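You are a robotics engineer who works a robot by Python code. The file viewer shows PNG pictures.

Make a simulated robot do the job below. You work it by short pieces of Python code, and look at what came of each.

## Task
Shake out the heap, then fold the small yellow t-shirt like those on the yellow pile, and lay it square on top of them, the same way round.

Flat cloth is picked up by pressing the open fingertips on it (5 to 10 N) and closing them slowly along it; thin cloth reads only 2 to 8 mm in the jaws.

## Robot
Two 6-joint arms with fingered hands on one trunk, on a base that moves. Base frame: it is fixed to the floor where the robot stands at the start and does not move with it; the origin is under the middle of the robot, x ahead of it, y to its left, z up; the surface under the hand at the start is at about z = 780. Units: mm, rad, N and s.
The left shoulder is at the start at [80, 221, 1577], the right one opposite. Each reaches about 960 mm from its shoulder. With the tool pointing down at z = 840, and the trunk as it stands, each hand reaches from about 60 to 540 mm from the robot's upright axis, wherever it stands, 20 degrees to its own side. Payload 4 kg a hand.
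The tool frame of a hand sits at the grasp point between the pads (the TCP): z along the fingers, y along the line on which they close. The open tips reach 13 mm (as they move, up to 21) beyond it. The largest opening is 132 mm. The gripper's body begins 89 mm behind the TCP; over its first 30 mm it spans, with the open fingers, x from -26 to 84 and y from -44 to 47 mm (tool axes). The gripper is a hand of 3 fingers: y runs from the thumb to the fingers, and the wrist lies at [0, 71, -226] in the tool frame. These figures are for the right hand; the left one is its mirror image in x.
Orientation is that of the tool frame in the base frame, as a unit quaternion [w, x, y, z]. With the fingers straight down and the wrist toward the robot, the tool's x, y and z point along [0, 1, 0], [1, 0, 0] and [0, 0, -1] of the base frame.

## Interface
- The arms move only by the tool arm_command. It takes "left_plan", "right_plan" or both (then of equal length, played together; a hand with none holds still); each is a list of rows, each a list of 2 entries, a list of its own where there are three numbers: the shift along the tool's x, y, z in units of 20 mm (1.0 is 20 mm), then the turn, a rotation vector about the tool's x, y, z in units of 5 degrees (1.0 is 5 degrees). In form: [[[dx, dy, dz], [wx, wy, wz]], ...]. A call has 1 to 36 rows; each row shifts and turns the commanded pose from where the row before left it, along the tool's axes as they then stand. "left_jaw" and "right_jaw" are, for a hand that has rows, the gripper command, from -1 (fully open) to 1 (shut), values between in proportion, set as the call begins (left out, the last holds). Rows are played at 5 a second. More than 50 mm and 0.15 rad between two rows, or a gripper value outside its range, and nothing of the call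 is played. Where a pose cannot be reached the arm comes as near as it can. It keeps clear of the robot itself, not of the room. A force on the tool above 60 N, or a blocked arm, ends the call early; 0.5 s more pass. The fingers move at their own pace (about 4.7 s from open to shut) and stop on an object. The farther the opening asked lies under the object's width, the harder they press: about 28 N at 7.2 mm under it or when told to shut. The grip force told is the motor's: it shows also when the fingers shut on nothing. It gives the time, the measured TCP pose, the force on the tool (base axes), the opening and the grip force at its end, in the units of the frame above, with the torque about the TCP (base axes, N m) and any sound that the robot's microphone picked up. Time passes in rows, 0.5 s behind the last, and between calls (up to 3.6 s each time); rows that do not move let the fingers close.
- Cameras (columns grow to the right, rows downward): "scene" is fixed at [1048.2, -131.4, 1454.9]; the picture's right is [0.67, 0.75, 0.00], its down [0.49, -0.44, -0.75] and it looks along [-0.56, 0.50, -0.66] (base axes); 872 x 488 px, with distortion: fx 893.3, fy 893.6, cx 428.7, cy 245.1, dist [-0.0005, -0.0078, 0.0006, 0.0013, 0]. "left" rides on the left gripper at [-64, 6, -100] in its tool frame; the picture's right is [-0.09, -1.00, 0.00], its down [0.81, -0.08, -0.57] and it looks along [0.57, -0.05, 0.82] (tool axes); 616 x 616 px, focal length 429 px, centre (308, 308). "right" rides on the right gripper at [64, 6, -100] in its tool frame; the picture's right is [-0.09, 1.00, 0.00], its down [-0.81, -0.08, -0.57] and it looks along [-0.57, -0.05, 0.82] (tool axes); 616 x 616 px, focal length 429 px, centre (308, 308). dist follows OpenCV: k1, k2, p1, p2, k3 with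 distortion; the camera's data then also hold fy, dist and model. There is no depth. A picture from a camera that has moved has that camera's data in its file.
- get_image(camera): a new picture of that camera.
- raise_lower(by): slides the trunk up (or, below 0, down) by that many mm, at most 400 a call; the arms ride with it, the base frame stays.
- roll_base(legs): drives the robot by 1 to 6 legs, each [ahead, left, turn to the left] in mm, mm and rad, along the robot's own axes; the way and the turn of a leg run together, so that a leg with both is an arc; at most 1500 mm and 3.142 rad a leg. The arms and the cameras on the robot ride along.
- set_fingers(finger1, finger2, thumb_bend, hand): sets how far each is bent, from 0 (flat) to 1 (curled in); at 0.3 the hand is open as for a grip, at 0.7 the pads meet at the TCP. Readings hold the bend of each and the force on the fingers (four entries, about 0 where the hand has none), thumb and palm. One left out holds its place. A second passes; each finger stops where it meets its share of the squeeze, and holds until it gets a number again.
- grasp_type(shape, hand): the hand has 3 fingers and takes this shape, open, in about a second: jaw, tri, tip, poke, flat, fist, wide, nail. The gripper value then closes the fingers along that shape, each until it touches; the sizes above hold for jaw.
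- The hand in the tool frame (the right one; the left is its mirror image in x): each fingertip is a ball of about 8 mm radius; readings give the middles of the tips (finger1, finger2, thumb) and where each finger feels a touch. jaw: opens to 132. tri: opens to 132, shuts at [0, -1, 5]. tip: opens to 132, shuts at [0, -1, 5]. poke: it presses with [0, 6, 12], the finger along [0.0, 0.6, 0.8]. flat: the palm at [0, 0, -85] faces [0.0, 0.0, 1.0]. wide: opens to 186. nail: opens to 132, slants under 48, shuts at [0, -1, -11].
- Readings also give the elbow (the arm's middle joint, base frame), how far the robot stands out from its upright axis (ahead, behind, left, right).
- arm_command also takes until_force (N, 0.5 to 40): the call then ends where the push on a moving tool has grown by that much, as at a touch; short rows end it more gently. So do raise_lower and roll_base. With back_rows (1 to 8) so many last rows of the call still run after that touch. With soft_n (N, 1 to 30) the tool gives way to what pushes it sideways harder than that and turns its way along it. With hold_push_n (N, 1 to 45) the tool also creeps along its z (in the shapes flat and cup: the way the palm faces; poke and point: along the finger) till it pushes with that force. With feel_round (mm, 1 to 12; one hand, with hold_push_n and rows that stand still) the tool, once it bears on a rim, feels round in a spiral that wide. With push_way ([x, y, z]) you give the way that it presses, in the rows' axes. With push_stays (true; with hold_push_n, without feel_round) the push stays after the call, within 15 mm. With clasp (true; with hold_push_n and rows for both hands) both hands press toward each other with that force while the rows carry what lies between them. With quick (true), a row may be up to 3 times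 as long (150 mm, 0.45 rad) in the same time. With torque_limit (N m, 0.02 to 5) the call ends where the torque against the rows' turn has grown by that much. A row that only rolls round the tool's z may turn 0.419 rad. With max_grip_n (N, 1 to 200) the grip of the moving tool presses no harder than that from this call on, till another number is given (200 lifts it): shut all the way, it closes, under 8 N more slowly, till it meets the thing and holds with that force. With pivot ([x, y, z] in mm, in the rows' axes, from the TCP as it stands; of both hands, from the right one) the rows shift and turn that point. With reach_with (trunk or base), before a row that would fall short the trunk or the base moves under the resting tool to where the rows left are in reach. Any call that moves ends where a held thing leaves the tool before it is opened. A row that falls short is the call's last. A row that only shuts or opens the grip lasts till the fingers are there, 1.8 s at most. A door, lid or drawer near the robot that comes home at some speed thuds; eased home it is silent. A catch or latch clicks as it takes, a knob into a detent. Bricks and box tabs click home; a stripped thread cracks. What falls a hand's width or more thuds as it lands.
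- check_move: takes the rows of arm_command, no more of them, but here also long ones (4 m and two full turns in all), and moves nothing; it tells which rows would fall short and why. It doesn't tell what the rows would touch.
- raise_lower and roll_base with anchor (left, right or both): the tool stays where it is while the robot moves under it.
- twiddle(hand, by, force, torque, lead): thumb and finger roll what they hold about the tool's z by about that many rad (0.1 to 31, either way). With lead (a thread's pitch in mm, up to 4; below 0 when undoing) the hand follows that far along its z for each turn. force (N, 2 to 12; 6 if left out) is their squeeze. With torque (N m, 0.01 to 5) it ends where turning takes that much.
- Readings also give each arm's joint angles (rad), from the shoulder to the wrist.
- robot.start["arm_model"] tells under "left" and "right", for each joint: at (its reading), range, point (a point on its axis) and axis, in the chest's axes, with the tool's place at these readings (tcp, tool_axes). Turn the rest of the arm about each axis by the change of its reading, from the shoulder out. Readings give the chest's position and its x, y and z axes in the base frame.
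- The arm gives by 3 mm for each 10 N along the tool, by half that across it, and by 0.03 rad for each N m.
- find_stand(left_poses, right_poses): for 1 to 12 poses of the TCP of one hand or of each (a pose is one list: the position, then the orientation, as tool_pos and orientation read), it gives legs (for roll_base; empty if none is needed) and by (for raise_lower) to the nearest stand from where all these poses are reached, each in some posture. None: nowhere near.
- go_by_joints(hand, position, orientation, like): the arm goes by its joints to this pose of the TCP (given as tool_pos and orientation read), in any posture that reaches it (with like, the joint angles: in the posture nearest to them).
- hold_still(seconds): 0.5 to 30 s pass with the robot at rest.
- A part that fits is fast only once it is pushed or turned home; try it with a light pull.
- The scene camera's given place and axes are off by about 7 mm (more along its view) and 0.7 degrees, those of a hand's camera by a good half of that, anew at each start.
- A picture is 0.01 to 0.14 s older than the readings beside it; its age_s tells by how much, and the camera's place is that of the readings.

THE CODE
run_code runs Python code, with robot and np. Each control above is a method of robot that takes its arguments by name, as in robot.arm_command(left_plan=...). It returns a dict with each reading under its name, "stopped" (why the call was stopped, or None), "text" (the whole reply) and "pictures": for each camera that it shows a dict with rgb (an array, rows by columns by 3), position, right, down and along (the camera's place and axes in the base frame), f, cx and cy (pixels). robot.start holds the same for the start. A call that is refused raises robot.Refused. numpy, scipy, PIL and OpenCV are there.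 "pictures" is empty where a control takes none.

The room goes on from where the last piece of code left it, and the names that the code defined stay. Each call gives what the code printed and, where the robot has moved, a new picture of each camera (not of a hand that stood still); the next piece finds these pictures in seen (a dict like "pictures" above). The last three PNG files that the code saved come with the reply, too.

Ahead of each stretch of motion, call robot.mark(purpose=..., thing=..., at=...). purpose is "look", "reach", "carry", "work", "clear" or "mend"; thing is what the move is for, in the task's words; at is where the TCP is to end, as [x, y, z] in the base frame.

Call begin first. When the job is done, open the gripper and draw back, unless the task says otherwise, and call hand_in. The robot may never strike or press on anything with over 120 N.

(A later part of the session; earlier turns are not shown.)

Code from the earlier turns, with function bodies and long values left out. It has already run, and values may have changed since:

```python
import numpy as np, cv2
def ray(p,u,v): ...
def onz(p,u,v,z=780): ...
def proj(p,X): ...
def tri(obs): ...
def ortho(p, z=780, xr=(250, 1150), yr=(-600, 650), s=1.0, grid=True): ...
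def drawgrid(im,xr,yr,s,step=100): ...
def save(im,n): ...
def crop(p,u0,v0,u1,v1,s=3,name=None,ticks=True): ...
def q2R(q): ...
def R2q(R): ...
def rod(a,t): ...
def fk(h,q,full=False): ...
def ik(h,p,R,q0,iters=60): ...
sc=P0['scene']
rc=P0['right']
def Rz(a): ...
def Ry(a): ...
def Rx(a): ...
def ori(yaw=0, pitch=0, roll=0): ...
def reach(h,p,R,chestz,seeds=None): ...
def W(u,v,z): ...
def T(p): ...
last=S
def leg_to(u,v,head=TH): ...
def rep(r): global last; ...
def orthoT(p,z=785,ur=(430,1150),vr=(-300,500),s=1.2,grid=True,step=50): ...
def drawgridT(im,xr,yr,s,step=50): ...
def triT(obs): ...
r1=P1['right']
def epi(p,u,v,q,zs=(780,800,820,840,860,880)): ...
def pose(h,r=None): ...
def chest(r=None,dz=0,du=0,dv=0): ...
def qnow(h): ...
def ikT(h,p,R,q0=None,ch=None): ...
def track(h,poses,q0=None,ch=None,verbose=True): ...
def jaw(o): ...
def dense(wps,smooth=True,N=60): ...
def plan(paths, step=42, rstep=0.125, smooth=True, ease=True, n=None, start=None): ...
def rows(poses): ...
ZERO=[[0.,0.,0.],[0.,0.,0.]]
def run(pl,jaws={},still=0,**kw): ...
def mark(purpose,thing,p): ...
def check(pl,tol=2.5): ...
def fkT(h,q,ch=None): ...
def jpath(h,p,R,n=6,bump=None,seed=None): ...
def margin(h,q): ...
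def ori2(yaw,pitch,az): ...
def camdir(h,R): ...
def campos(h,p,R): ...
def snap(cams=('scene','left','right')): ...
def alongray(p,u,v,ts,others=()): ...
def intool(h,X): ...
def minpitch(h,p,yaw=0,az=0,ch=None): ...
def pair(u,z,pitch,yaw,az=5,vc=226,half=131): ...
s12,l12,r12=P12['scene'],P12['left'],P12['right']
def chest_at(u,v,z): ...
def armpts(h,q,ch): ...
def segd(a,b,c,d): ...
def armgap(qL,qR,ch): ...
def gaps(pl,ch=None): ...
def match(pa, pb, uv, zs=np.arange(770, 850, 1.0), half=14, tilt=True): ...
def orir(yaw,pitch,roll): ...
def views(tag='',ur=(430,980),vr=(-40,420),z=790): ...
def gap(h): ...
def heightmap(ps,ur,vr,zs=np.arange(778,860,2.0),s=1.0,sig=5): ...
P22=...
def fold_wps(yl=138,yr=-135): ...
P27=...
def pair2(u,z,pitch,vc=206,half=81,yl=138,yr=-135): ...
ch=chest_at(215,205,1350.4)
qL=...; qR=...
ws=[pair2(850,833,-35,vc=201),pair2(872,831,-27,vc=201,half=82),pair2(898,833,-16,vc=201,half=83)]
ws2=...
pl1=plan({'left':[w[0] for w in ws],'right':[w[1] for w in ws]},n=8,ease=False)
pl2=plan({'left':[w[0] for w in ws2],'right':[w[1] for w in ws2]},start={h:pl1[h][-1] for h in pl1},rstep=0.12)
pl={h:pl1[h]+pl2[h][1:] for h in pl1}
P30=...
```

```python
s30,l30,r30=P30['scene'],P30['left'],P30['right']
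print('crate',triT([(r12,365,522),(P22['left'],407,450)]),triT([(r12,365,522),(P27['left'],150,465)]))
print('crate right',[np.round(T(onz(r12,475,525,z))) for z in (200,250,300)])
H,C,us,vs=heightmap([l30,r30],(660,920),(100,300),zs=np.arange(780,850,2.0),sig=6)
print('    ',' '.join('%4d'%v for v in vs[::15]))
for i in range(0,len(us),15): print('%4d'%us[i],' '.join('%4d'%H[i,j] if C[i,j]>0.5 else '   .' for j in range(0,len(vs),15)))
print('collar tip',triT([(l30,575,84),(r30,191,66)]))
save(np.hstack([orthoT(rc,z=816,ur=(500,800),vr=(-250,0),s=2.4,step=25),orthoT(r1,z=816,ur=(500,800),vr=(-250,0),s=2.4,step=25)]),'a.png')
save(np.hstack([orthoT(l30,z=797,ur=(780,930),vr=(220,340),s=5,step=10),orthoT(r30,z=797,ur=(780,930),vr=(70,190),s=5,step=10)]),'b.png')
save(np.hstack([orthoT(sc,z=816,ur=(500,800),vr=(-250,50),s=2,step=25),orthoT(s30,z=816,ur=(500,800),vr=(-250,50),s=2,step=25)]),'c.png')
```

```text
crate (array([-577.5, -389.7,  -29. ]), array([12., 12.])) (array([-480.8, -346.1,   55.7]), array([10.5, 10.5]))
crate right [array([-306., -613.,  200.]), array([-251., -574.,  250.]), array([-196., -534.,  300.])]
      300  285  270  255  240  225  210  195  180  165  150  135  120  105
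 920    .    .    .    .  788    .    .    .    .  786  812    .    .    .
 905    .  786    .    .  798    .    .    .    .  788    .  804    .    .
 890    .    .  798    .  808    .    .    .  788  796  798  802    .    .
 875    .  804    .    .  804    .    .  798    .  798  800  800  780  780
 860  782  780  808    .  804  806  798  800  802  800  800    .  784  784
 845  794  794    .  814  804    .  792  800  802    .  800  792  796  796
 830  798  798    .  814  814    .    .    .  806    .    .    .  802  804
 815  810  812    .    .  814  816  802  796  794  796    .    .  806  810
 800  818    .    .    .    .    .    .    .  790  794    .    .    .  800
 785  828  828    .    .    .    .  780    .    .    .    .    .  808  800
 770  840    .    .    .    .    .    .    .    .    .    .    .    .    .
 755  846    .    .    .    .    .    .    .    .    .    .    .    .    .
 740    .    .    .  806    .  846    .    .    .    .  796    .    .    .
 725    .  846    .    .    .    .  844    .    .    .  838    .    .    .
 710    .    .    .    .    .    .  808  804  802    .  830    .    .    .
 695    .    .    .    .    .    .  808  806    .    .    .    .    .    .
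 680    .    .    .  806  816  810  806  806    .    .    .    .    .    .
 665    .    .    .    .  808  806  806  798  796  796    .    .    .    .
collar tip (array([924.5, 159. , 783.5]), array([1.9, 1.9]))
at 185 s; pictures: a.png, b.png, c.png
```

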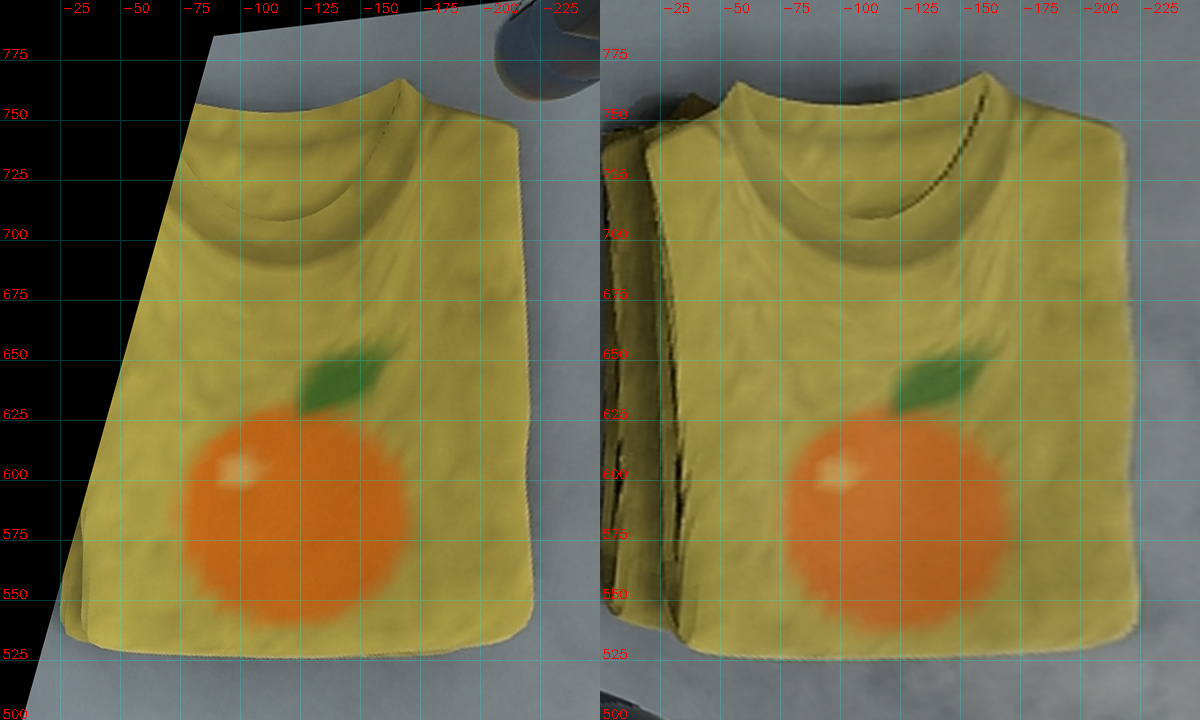

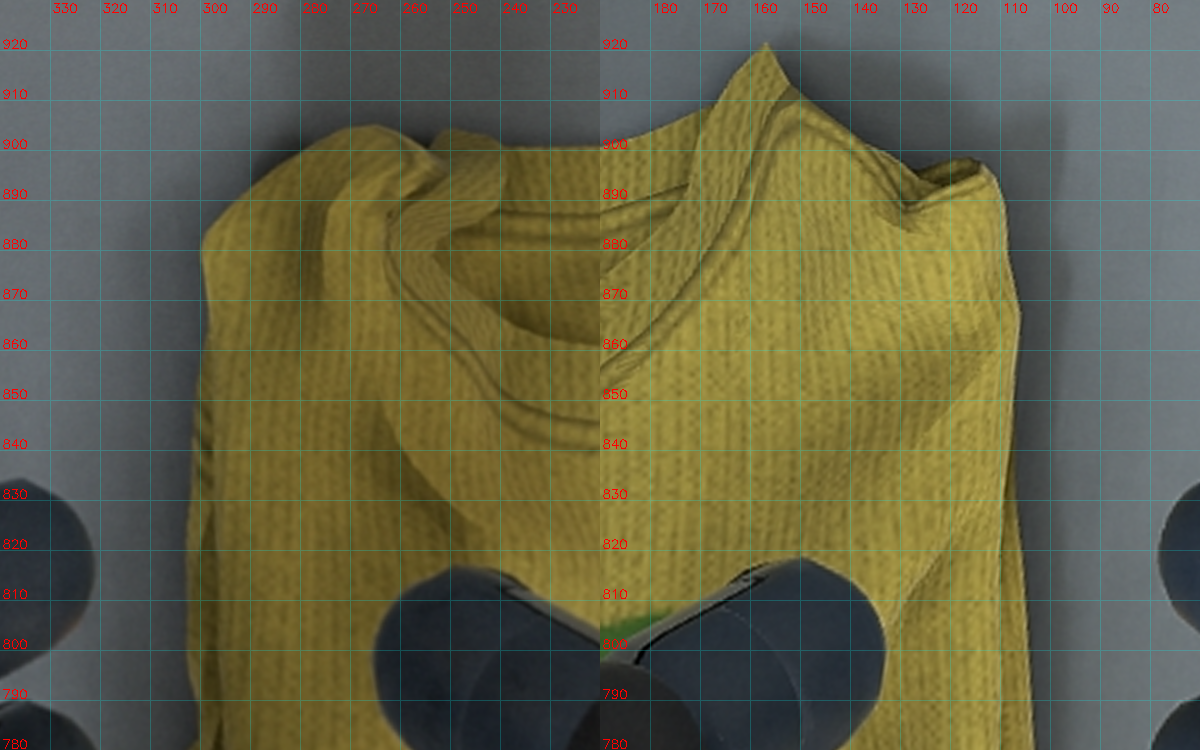

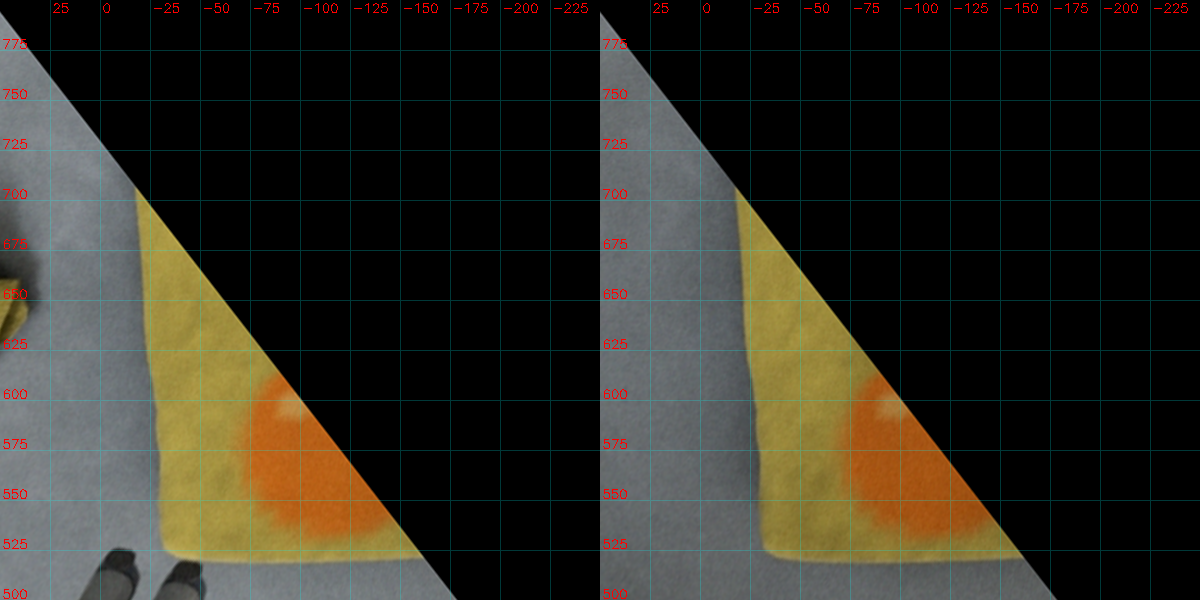

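```python
RL=orir(92,5,-4);RR=orir(-88,5,4)
gL=np.array([848,294,797.5]);gR=np.array([853,113,797.5])
pl=plan({'left':[(gL+[0,0,45],RL),(gL,RL)],'right':[(gR+[0,0,45],RR),(gR,RR)]},step=22)
print(gaps(pl))
if check(pl):
    mark('reach','small yellow t-shirt',gR)
    run(pl,{'left':37,'right':37})
    pa=snap(('left','right'));save(np.hstack([pa['left']['rgb'],pa['right']['rgb']]),'a.png')
    rin=[[[0,-0.06,0],[0,0,0]]]*6+[ZERO]*3
    r=rep(robot.arm_command(left_plan=rin,right_plan=rin,left_jaw=1.0,right_jaw=1.0,hold_push_n=6))
    print('gaps',gap('left'),gap('right'))
    pL,_=pose('left');pR,_=pose('right')
    pl=plan({'left':[(pL+[-14,0,62],orir(92,14,-4))],'right':[(pR+[-14,0,62],orir(-88,14,4))]},step=16)
    if min(gap('left'),gap('right'))>5 and check(pl):
        mark('carry','small yellow t-shirt',pR+[-14,0,62])
        run(pl);print('gaps',gap('left'),gap('right'))
```

```text
[200, 198, 193, 188, 184, 181, 181, 181, 181]
left maxerr 0.2 bad [] qend [-0.08  0.43  1.23  0.76 -1.49  1.66] min [-0.11  0.41  1.23  0.68 -1.71  1.66] max [-0.08  0.43  1.66  0.76 -1.49  1.86] maxstep 0.08
right maxerr 0.2 bad [] qend [-0.08  0.46  1.19  0.76 -1.52  1.6 ] min [-0.09  0.41  1.19  0.69 -1.73  1.6 ] max [-0.08  0.46  1.67  0.76 -1.52  1.86] maxstep 0.09
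8 rows; every row is in reach
left fingertips at the last pose, as now bent (base frame): [[789.0, 464.0, 792.0], [766.0, 458.0, 790.0], [786.0, 421.0, 795.0]]
right fingertips at the last pose, as now bent (base frame): [[835.0, 248.0, 792.0], [811.0, 243.0, 790.0], [814.0, 286.0, 795.0]]
t 186.9 stopped None
left uvz [848.  293.4 799.4] F [-0.1, 0.2, 2.8] open 37.6 grip 0.1 q [-0.08  0.41  1.26  0.76 -1.49  1.67]
right uvz [852.4 113.1 799.3] F [0.2, 0.0, 3.3] open 37.0 grip 0.0 q [-0.08  0.44  1.22  0.76 -1.53  1.61]
base uv [216.3 202.5] head -0.03 chest z 1350.5
left off [ 0.  -0.6  1.9] 0.4 deg
right off [-0.6  0.1  1.8] 0.2 deg
t 189.6 stopped None
left uvz [849.  285.4 798.9] F [0.3, -1.7, 4.3] open 5.9 grip 28.5 q [-0.1   0.42  1.25  0.76 -1.48  1.68]
right uvz [852.7 119.4 798.6] F [-0.4, 0.1, 4.3] open 4.3 grip 27.8 q [-0.09  0.44  1.22  0.76 -1.52  1.61]
base uv [216.3 202.5] head -0.03 chest z 1350.4
gaps 17.8 17.2
left maxerr 0.2 bad [] qend [-0.11  0.31  1.57  0.73 -1.52  1.73] min [-0.11  0.31  1.22  0.73 -1.52  1.67] max [-0.09  0.43  1.57  0.76 -1.47  1.73] maxstep 0.09
right maxerr 0.1 bad [] qend [-0.1   0.33  1.54  0.74 -1.56  1.67] min [-0.1   0.33  1.18  0.74 -1.56  1.61] max [-0.09  0.46  1.54  0.76 -1.51  1.67] maxstep 0.1
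5 rows; every row is in reach
left fingertips at the last pose, as now bent (base frame): [[781.0, 436.0, 857.0], [759.0, 431.0, 850.0], [773.0, 417.0, 857.0]]
right fingertips at the last pose, as now bent (base frame): [[816.0, 271.0, 857.0], [793.0, 267.0, 851.0], [800.0, 285.0, 857.0]]
t 191.4 stopped None
left uvz [834.6 286.5 857.7] F [0.4, -0.4, -2.2] open 5.0 grip 27.8 q [-0.11  0.3   1.59  0.73 -1.52  1.74]
right uvz [838.8 120.3 858.7] F [0.0, 0.1, -0.3] open 4.0 grip 28.2 q [-0.1   0.32  1.56  0.74 -1.56  1.68]
base uv [216.3 202.5] head -0.03 chest z 1350.4
left off [-0.3  1.1 -3.2] 0.4 deg
right off [ 0.1  0.8 -1.9] 0.4 deg
gaps 16.3 16.8
at 191 s; pictures: scene, right, left, a.png
```

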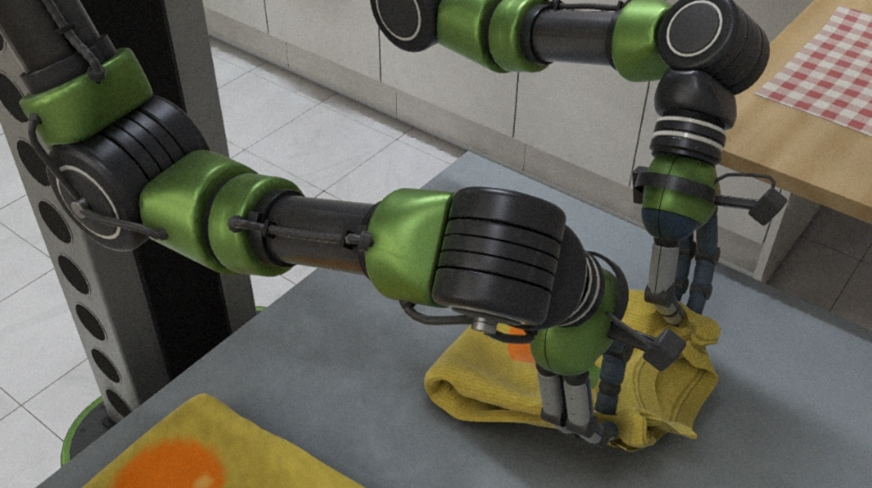

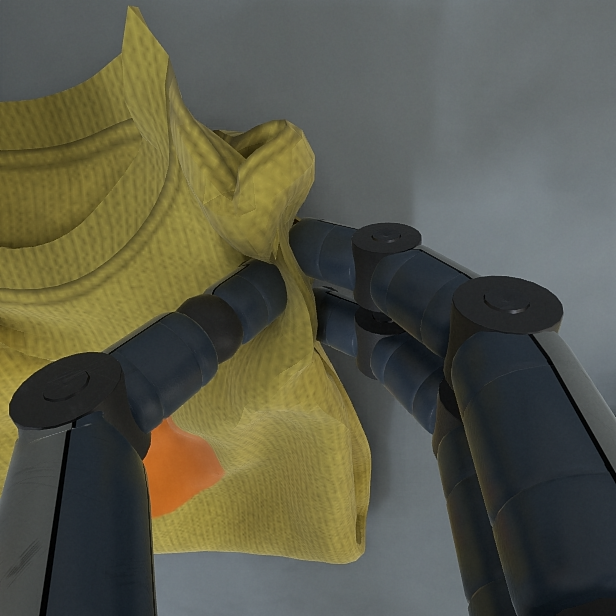

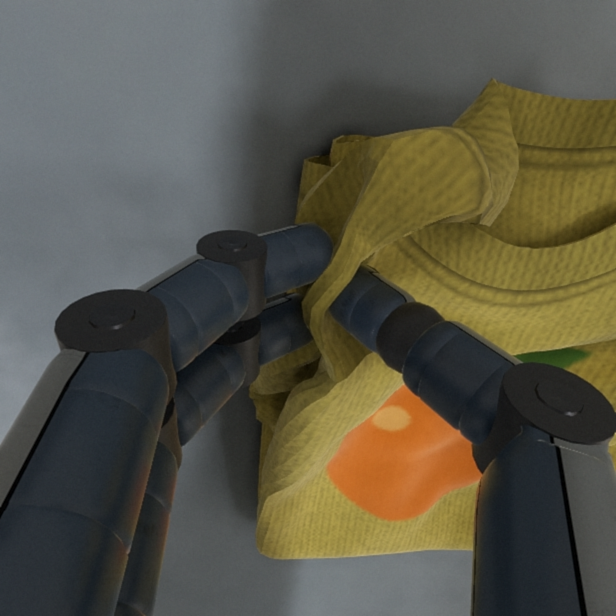

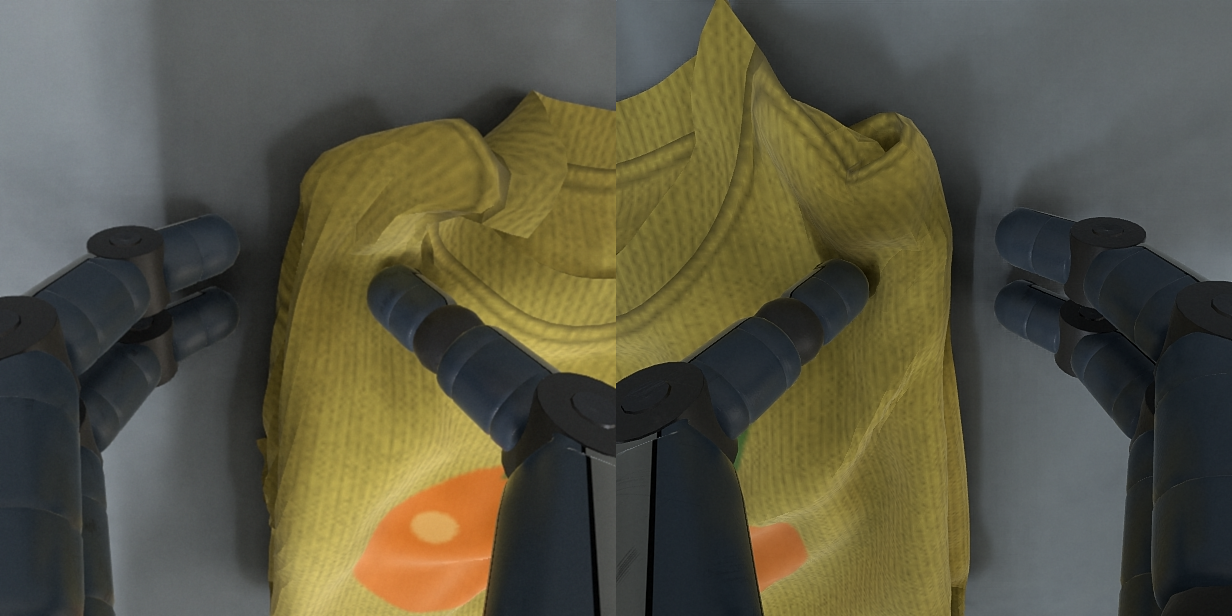

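```python
P31=snap();s31,l31,r31=P31['scene'],P31['left'],P31['right']
crop(l31,220,60,540,480,2.4,'a.png');crop(s31,520,280,760,480,4.2,'b.png')
for uv in ((303,160),(334,138),(252,395)):
    print(uv,[np.round(T(onz(l31,*uv,z))) for z in (788,800,815,830,845)])
```

```text
(303, 160) [array([866., 286., 788.]), array([867., 287., 800.]), array([867., 288., 815.]), array([868., 290., 830.]), array([869., 291., 845.])]
(334, 138) [array([876., 275., 788.]), array([876., 276., 800.]), array([875., 279., 815.]), array([875., 281., 830.]), array([875., 283., 845.])]
(252, 395) [array([755., 298., 788.]), array([763., 298., 800.]), array([773., 298., 815.]), array([783., 299., 830.]), array([792., 299., 845.])]
at 191 s; pictures: a.png, b.png
```

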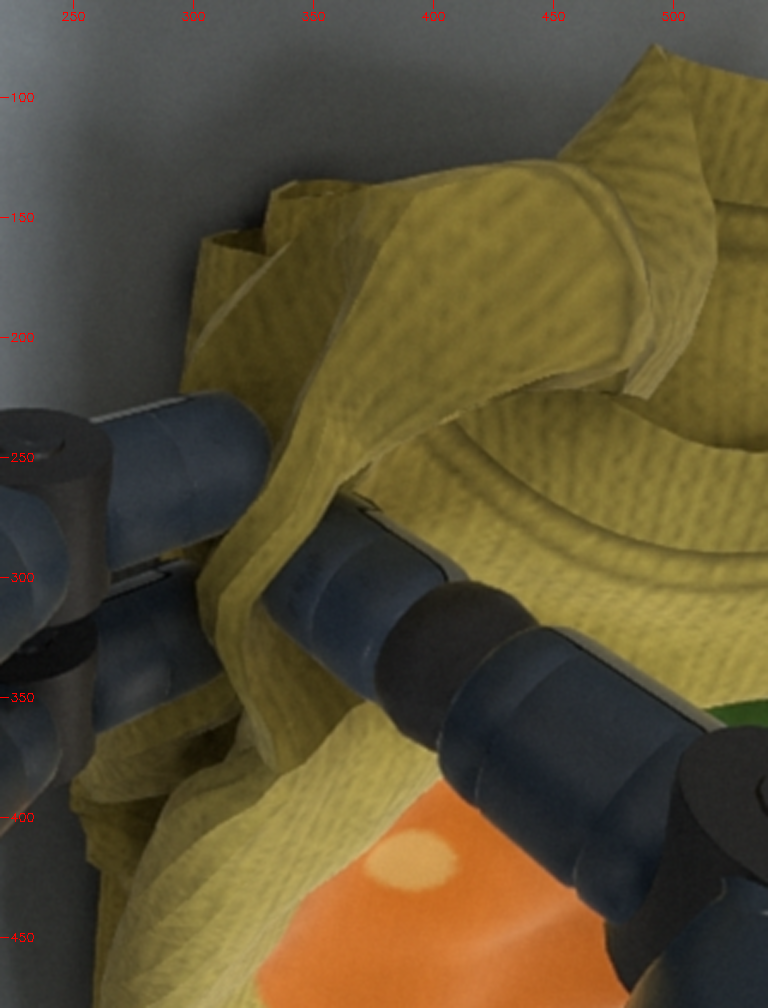

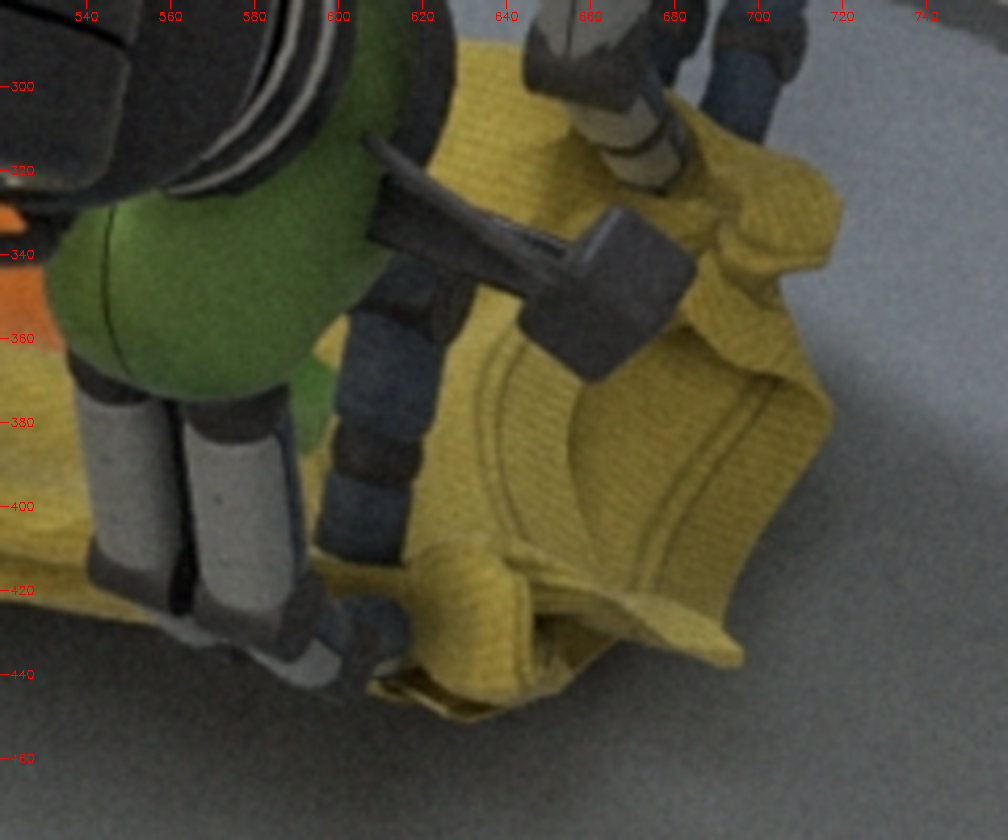

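```python
pl=plan({'left':[(np.array([850,288,822.]),orir(92,6,-4))],'right':[(np.array([853,120,815.]),orir(-88,6,4))]},step=16)
if check(pl):
    mark('mend','small yellow t-shirt',[846,279,798])
    run(pl)
    pl=plan({'left':[(np.array([849,288,830.]),orir(92,5,-4)),(np.array([846,281,838.]),orir(92,5,-4))],'right':[(np.array([853,120,808.]),orir(-88,5,4)),(np.array([853,120,804.]),orir(-88,5,4))]},n=6)
    run(pl,{'left':44},still=1)
    P32=snap()
    save(orthoT(P32['left'],z=790,ur=(780,930),vr=(200,340),s=5,step=10),'a.png')
```

```text
left maxerr 0.2 bad [] qend [-0.09  0.42  1.3   0.75 -1.52  1.71] min [-0.11  0.31  1.3   0.73 -1.52  1.71] max [-0.09  0.42  1.56  0.75 -1.52  1.73] maxstep 0.09
right maxerr 0.2 bad [] qend [-0.09  0.45  1.25  0.76 -1.54  1.63] min [-0.1   0.33  1.25  0.74 -1.56  1.63] max [-0.09  0.45  1.54  0.76 -1.54  1.67] maxstep 0.1
4 rows; every row is in reach
left fingertips at the last pose, as now bent (base frame): [[796.0, 440.0, 820.0], [773.0, 436.0, 817.0], [788.0, 422.0, 822.0]]
right fingertips at the last pose, as now bent (base frame): [[829.0, 275.0, 812.0], [806.0, 269.0, 809.0], [814.0, 288.0, 813.0]]
t 192.7 stopped None
left uvz [850.2 287.8 822.9] F [-0.5, -0.6, -1.0] open 5.0 grip 28.1 q [-0.1   0.41  1.34  0.75 -1.52  1.72]
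right uvz [852.5 119.4 815.2] F [-0.4, 0.1, 0.4] open 4.0 grip 27.9 q [-0.09  0.43  1.29  0.75 -1.55  1.64]
base uv [216.3 202.5] head -0.03 chest z 1350.4
left off [ 0.2 -0.2  0.9] 0.4 deg
right off [-0.5 -0.6  0.2] 0.4 deg
t 194.2 stopped None
left uvz [845.9 281.6 837.8] F [0.4, -0.3, -1.4] open 45.5 grip 0.0 q [-0.11  0.41  1.37  0.75 -1.56  1.76]
right uvz [853.4 120.4 804.4] F [0.1, -0.2, 1.4] open 4.0 grip 28.2 q [-0.09  0.44  1.23  0.76 -1.53  1.63]
base uv [216.3 202.5] head -0.03 chest z 1350.4
left off [-0.1  0.6 -0.2] 0.3 deg
right off [0.4 0.4 0.4] 0.1 deg
at 195 s; pictures: scene, right, left, a.png
```

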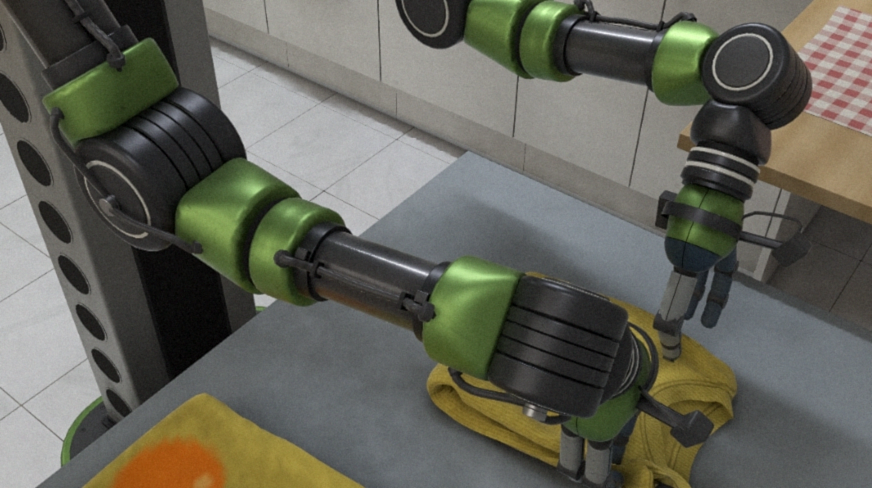

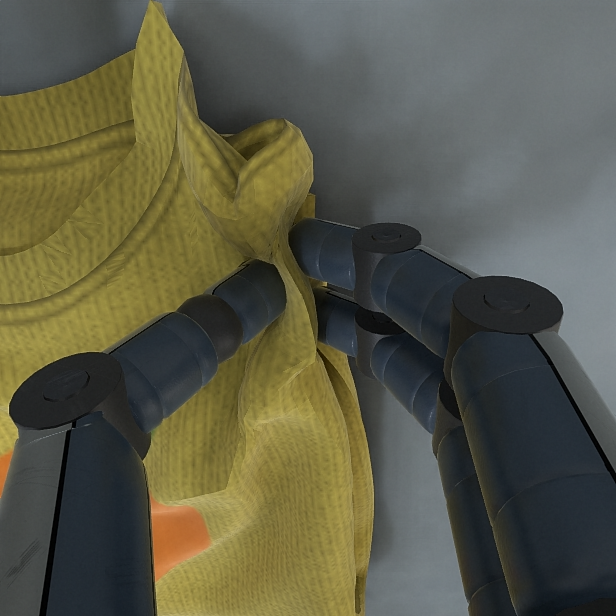

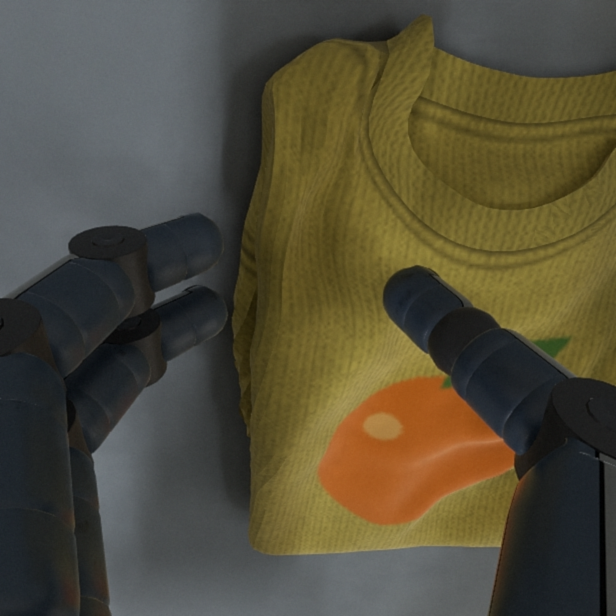

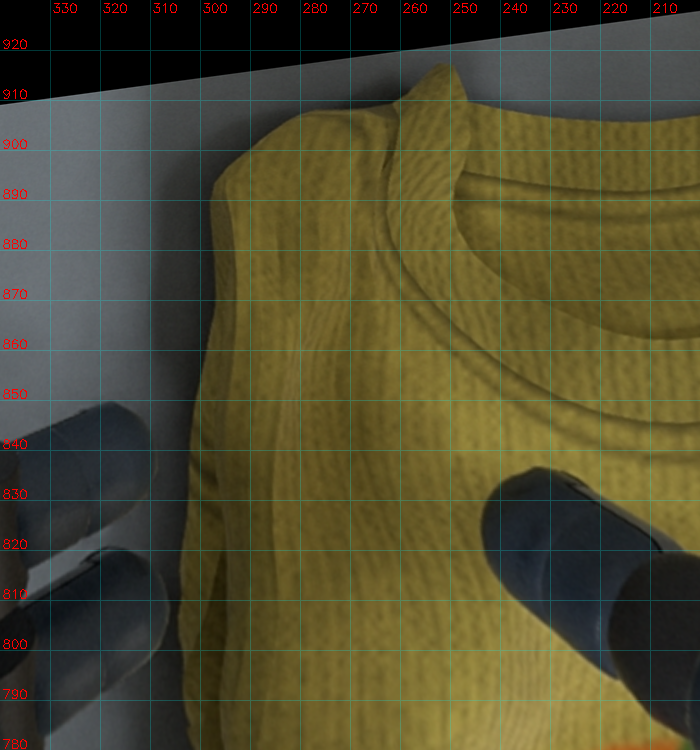

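```python
import inspect
print(pose('left'), pose('right'), gap('left'), gap('right'))
P={c:robot.get_image(camera=c) for c in ('scene','left','right')}
from PIL import Image
for c in P:
    Image.fromarray(P[c]['pictures'][c]['rgb']).save(f'{c}.png')
```

```text
(array([845.93510971, 281.61910474, 837.8       ]), array([[-0.99528554, -0.03389274,  0.09087345],
       [-0.04056773,  0.99653267, -0.07264224],
       [-0.08809632, -0.0759863 , -0.9932095 ]])) (array([853.35950162, 120.43077264, 804.4       ]), array([[ 0.9955809 ,  0.03418505,  0.08746453],
       [ 0.02795493, -0.99704953,  0.07148951],
       [ 0.08965034, -0.06872853, -0.99359912]])) 62.0 15.5
at 197 s; pictures: scene.png, left.png, right.png
```

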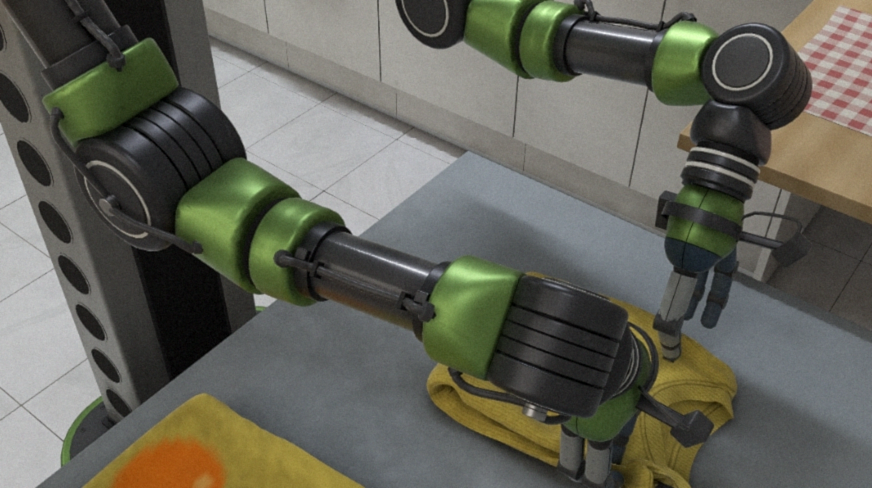

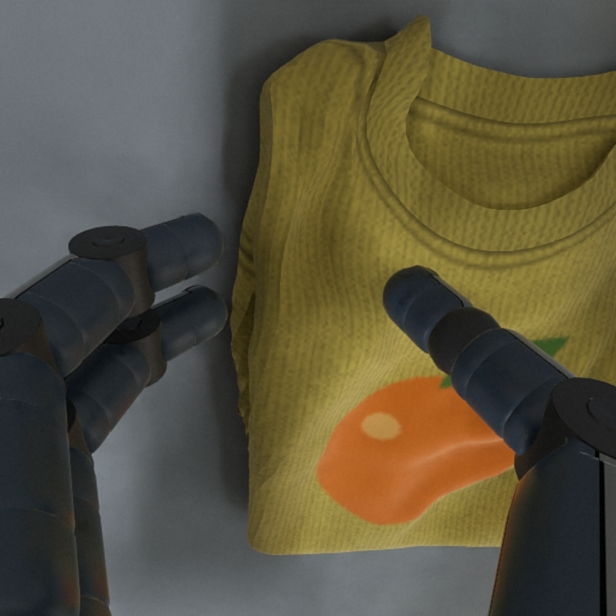

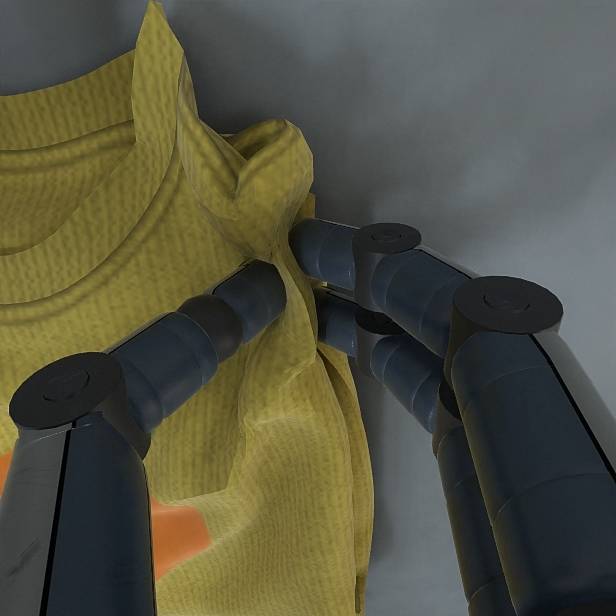

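```python
SH='small yellow t-shirt'
mark('mend',SH,(846,272,798))
pl=plan({'left':[(np.array([846,280,798.0]),orir(92,5,-4))]},step=16)
if check(pl):
    r=run(pl)
    print(r['left_force'] if 'left_force' in r else [k for k in r.keys()])
```

```text
left maxerr 0.1 bad [] qend [-0.11  0.42  1.23  0.75 -1.47  1.68] min [-0.11  0.42  1.23  0.75 -1.55  1.68] max [-0.11  0.42  1.35  0.75 -1.47  1.75] maxstep 0.04
4 rows; every row is in reach
left fingertips at the last pose, as now bent (base frame): [[787.0, 459.0, 792.0], [764.0, 454.0, 790.0], [789.0, 396.0, 796.0]]
t 198.5 stopped None
left uvz [846.  279.5 798.6] F [0.1, -0.4, 1.4] open 44.2 grip 0.0 q [-0.11  0.41  1.26  0.75 -1.48  1.69]
right uvz [853.1 120.4 804.4] F [0.1, -0.1, 1.3] open 4.0 grip 28.1 q [-0.09  0.44  1.23  0.76 -1.53  1.63]
base uv [216.3 202.5] head -0.03 chest z 1350.4
left off [ 0.  -0.5  0.6] 0.3 deg
['stopped', 'text', 't', 'left_tool_pos', 'left_orientation', 'left_contact_force', 'left_ft_torque', 'left_opening', 'left_gripper_force', 'left_shape', 'left_bend', 'left_finger forces', 'left_fingertips', 'left_joint angles', 'left_elbow', 'right_tool_pos', 'right_orientation', 'right_contact_force', 'right_ft_torque', 'right_opening', 'right_gripper_force', 'right_shape', 'right_bend', 'right_finger forces', 'right_fingertips', 'right_joint angles', 'right_elbow', "left joints allow a turn about the tool's z of", 'trunk travel left (down, up)', 'robot x, y, heading', 'stands out', 'chest position', 'chest axes', 'pictures']
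at 199 s; pictures: scene, left
```

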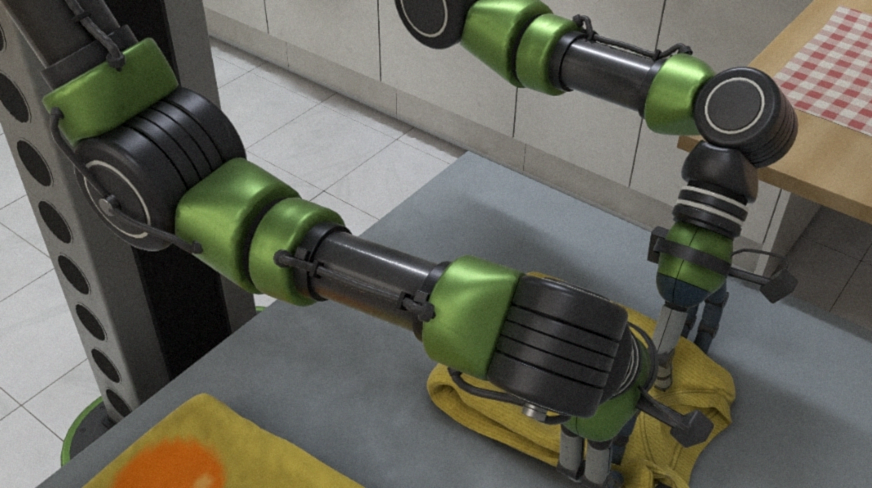

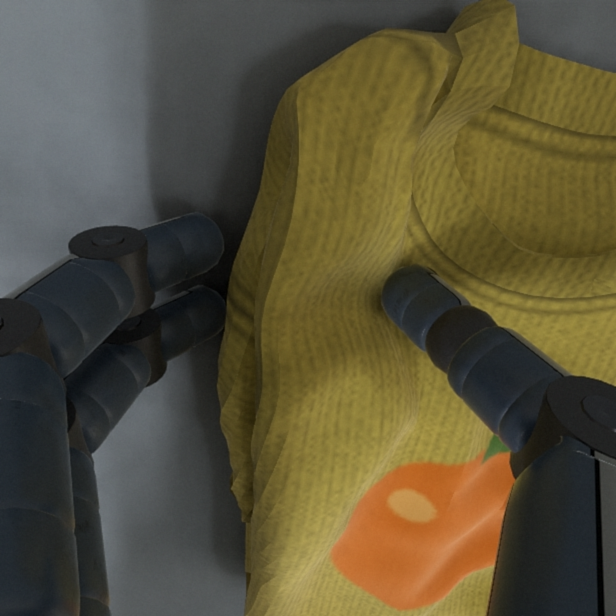

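```python
r=rep(robot.arm_command(left_plan=[ZERO]+[[[0,-0.07,0],[0,0,0]]]*6+[ZERO]*3,left_jaw=1.0,hold_push_n=6))
print(gap('left'),r['text'][:300])
```

```text
t 204.8 stopped None
left uvz [846.7 271.3 796.2] F [-0.9, 1.5, 6.3] open 10.2 grip 28.2 q [-0.13  0.42  1.24  0.75 -1.46  1.7 ]
right uvz [853.6 120.5 804.2] F [-0.3, -0.1, 0.8] open 4.0 grip 28.1 q [-0.09  0.44  1.23  0.76 -1.53  1.62]
base uv [216.3 202.6] head -0.03 chest z 1350.4
19.4 t: 204.8
left_tool_pos: [783.8, 419.7, 796.2]
left_orientation: [0.045, -0.108, 0.993, -0.031]
left_contact_force: [-0.9, 1.5, 6.3]
left_mean force: [-0.16, 1.85, 5.83]
left_ft_torque: [-0.07, 0.07, 0.02]
left_opening: 10.2
left_gripper_force: 28.2
left_shape: jaw
left_bend: [0.74, 0.74, 0.61]
left_
at 205 s; pictures: scene, left
```

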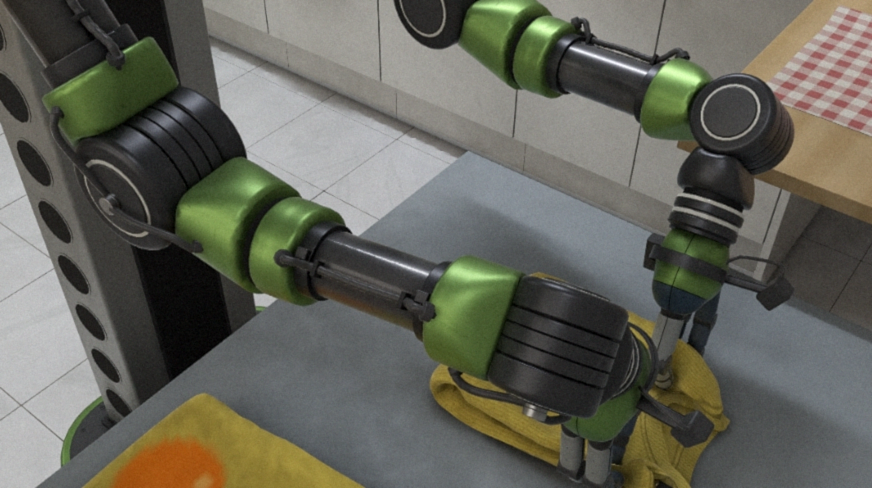

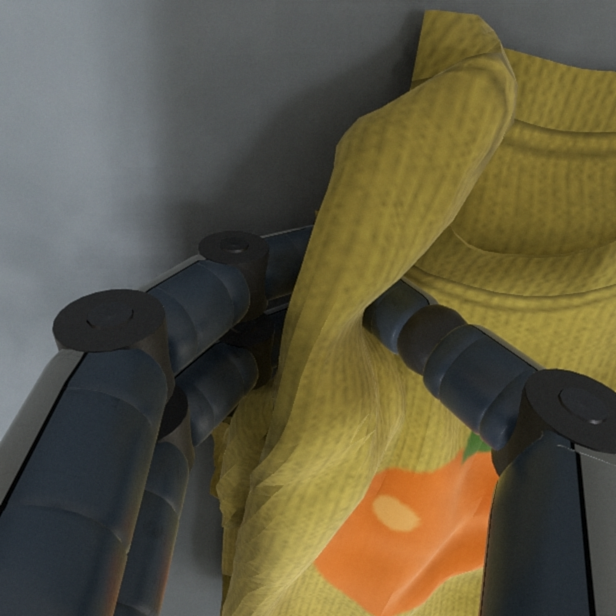

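```python
mark('carry',SH,(835,271,862))
pl=plan({'left':[(np.array([837,273,862.0]),orir(92,12,-4))],'right':[(np.array([844,119,862.0]),orir(-88,12,4))]},step=20)
if check(pl):
    print(gaps(pl))
    r=run(pl)
    print(gap('left'),gap('right'))
```

```text
left maxerr 0.2 bad [] qend [-0.13  0.34  1.53  0.73 -1.52  1.77] min [-0.13  0.34  1.21  0.73 -1.52  1.69] max [-0.13  0.43  1.53  0.75 -1.46  1.77] maxstep 0.09
right maxerr 0.1 bad [] qend [-0.1   0.37  1.5   0.74 -1.58  1.68] min [-0.1   0.37  1.19  0.74 -1.58  1.62] max [-0.09  0.46  1.5   0.76 -1.52  1.68] maxstep 0.08
5 rows; every row is in reach
left fingertips at the last pose, as now bent (base frame): [[786.0, 421.0, 859.0], [764.0, 414.0, 853.0], [779.0, 398.0, 859.0]]
right fingertips at the last pose, as now bent (base frame): [[821.0, 272.0, 860.0], [798.0, 266.0, 854.0], [806.0, 285.0, 859.0]]
[151, 152, 152, 153, 154, 154]
t 206.9 stopped None
left uvz [836.1 272.4 859.1] F [0.5, -0.5, -2.1] open 9.9 grip 28.3 q [-0.14  0.32  1.56  0.72 -1.52  1.77]
right uvz [844.  118.6 861.3] F [0.7, 0.2, -0.4] open 4.0 grip 28.2 q [-0.1   0.36  1.52  0.74 -1.59  1.68]
base uv [216.3 202.5] head -0.03 chest z 1350.4
left off [-0.9 -0.6 -2.9] 0.3 deg
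right off [-0.  -0.4 -0.7] 0.5 deg
19.4 16.6
at 207 s; pictures: scene, right, left
```

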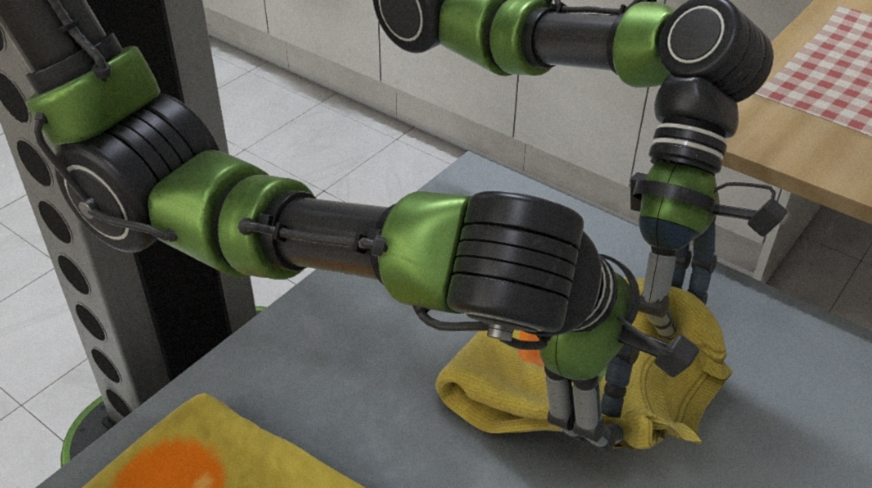

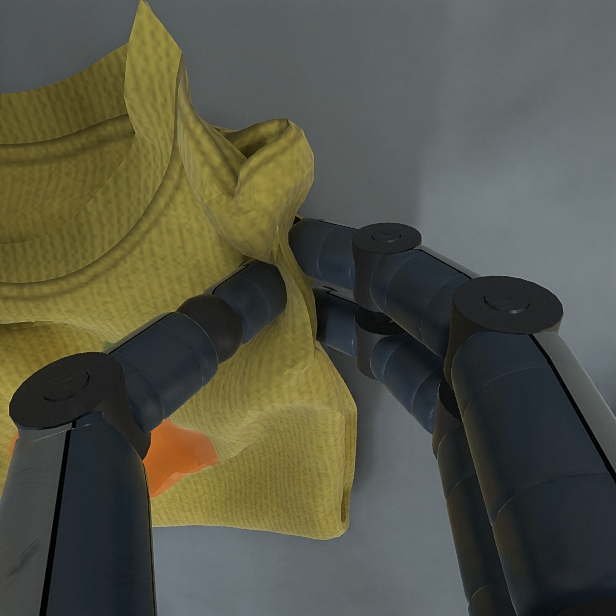

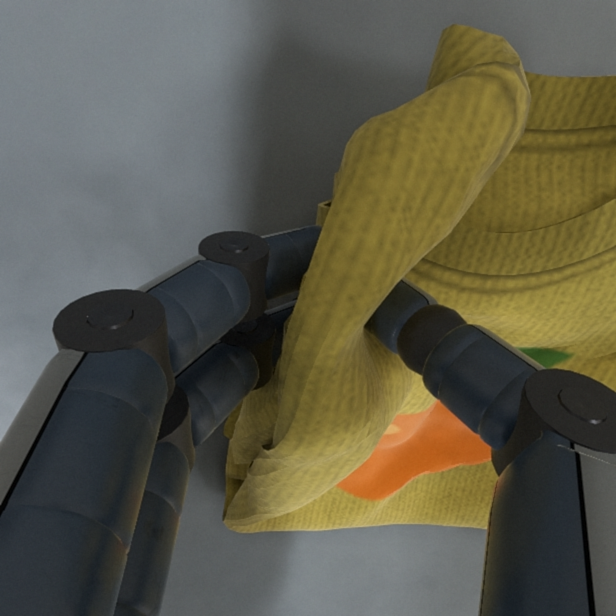

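```python
P=snap()
def projT(pic,p):
    d=W(*p)-np.array(pic['position'])
    x=d@np.array(pic['right']);y=d@np.array(pic['down']);z=d@np.array(pic['along'])
    return np.array([pic['cx']+pic['f']*x/z,pic['cy']+pic['f']*y/z])
for p in [(866,286,785),(866,275,785),(855,275,785),(866,260,785)]:
    print('left',p,projT(P['left'],p).round())
for p in [(870,105,785),(870,115,785),(860,120,785)]:
    print('right',p,projT(P['right'],p).round())
for p in [(870,105,785),(870,115,785),(860,120,785),(866,286,785)]:
    print('scene',p,projT(P['scene'],p).round())
from PIL import Image
Image.fromarray(P['scene']['rgb'][250:488,400:780]).resize((1330,833),Image.BICUBIC).save('a.png')
```

```text
left (866, 286, 785) [267. 153.]
left (866, 275, 785) [294. 157.]
left (855, 275, 785) [291. 185.]
left (866, 260, 785) [331. 161.]
right (870, 105, 785) [354. 165.]
right (870, 115, 785) [330. 166.]
right (860, 120, 785) [319. 191.]
scene (870, 105, 785) [607. 511.]
scene (870, 115, 785) [613. 503.]
scene (860, 120, 785) [605. 493.]
scene (866, 286, 785) [696. 379.]
at 208 s; pictures: a.png
```

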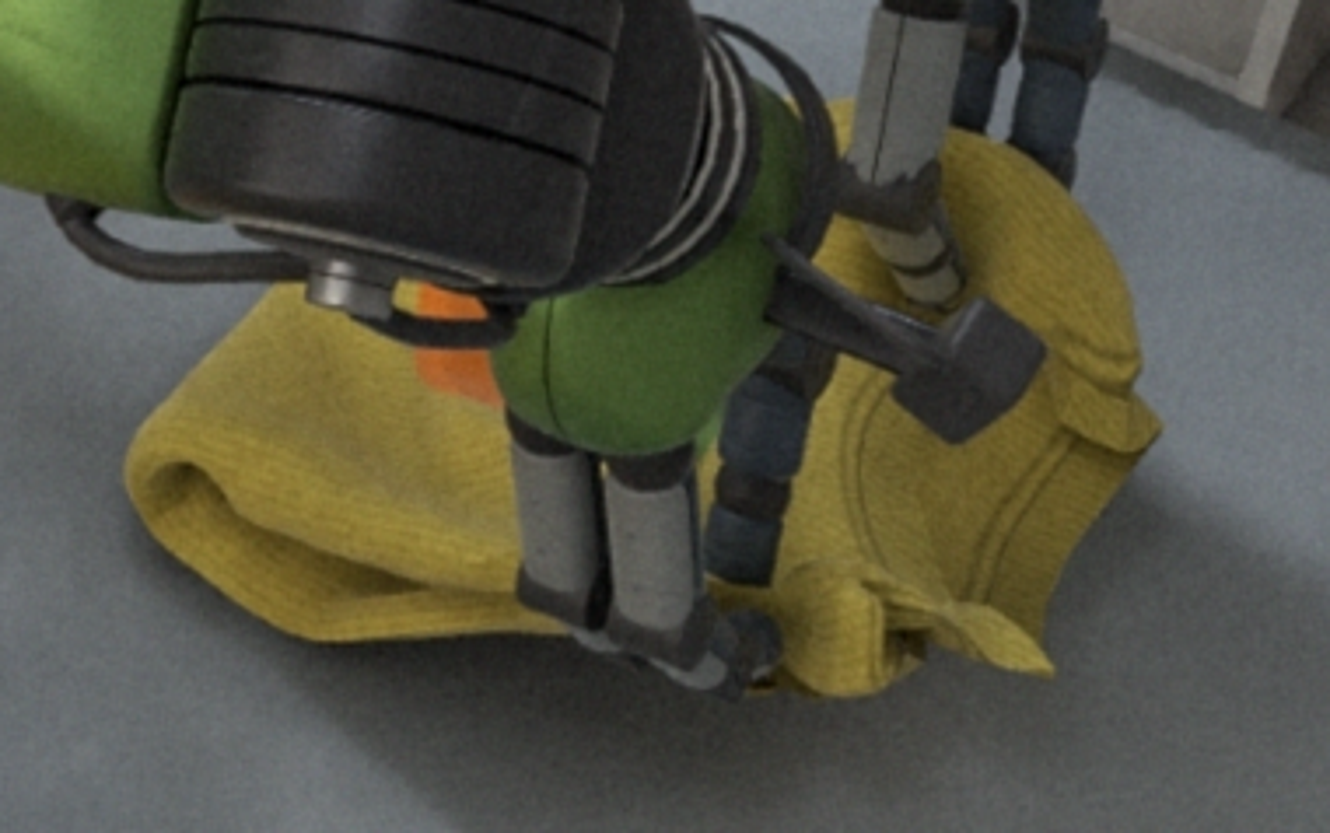

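```python
crop(P['left'],200,150,420,330,s=5,name='a.png')
crop(P['left'],180,330,420,560,s=4,name='b.png')
print(T(onz(P['left'],320,205,785)),T(onz(P['left'],320,205,845)))
```

```text
[848.00300249 261.88463763 785.        ] [857.94693781 270.43824854 845.        ]
at 208 s; pictures: a.png, b.png
```

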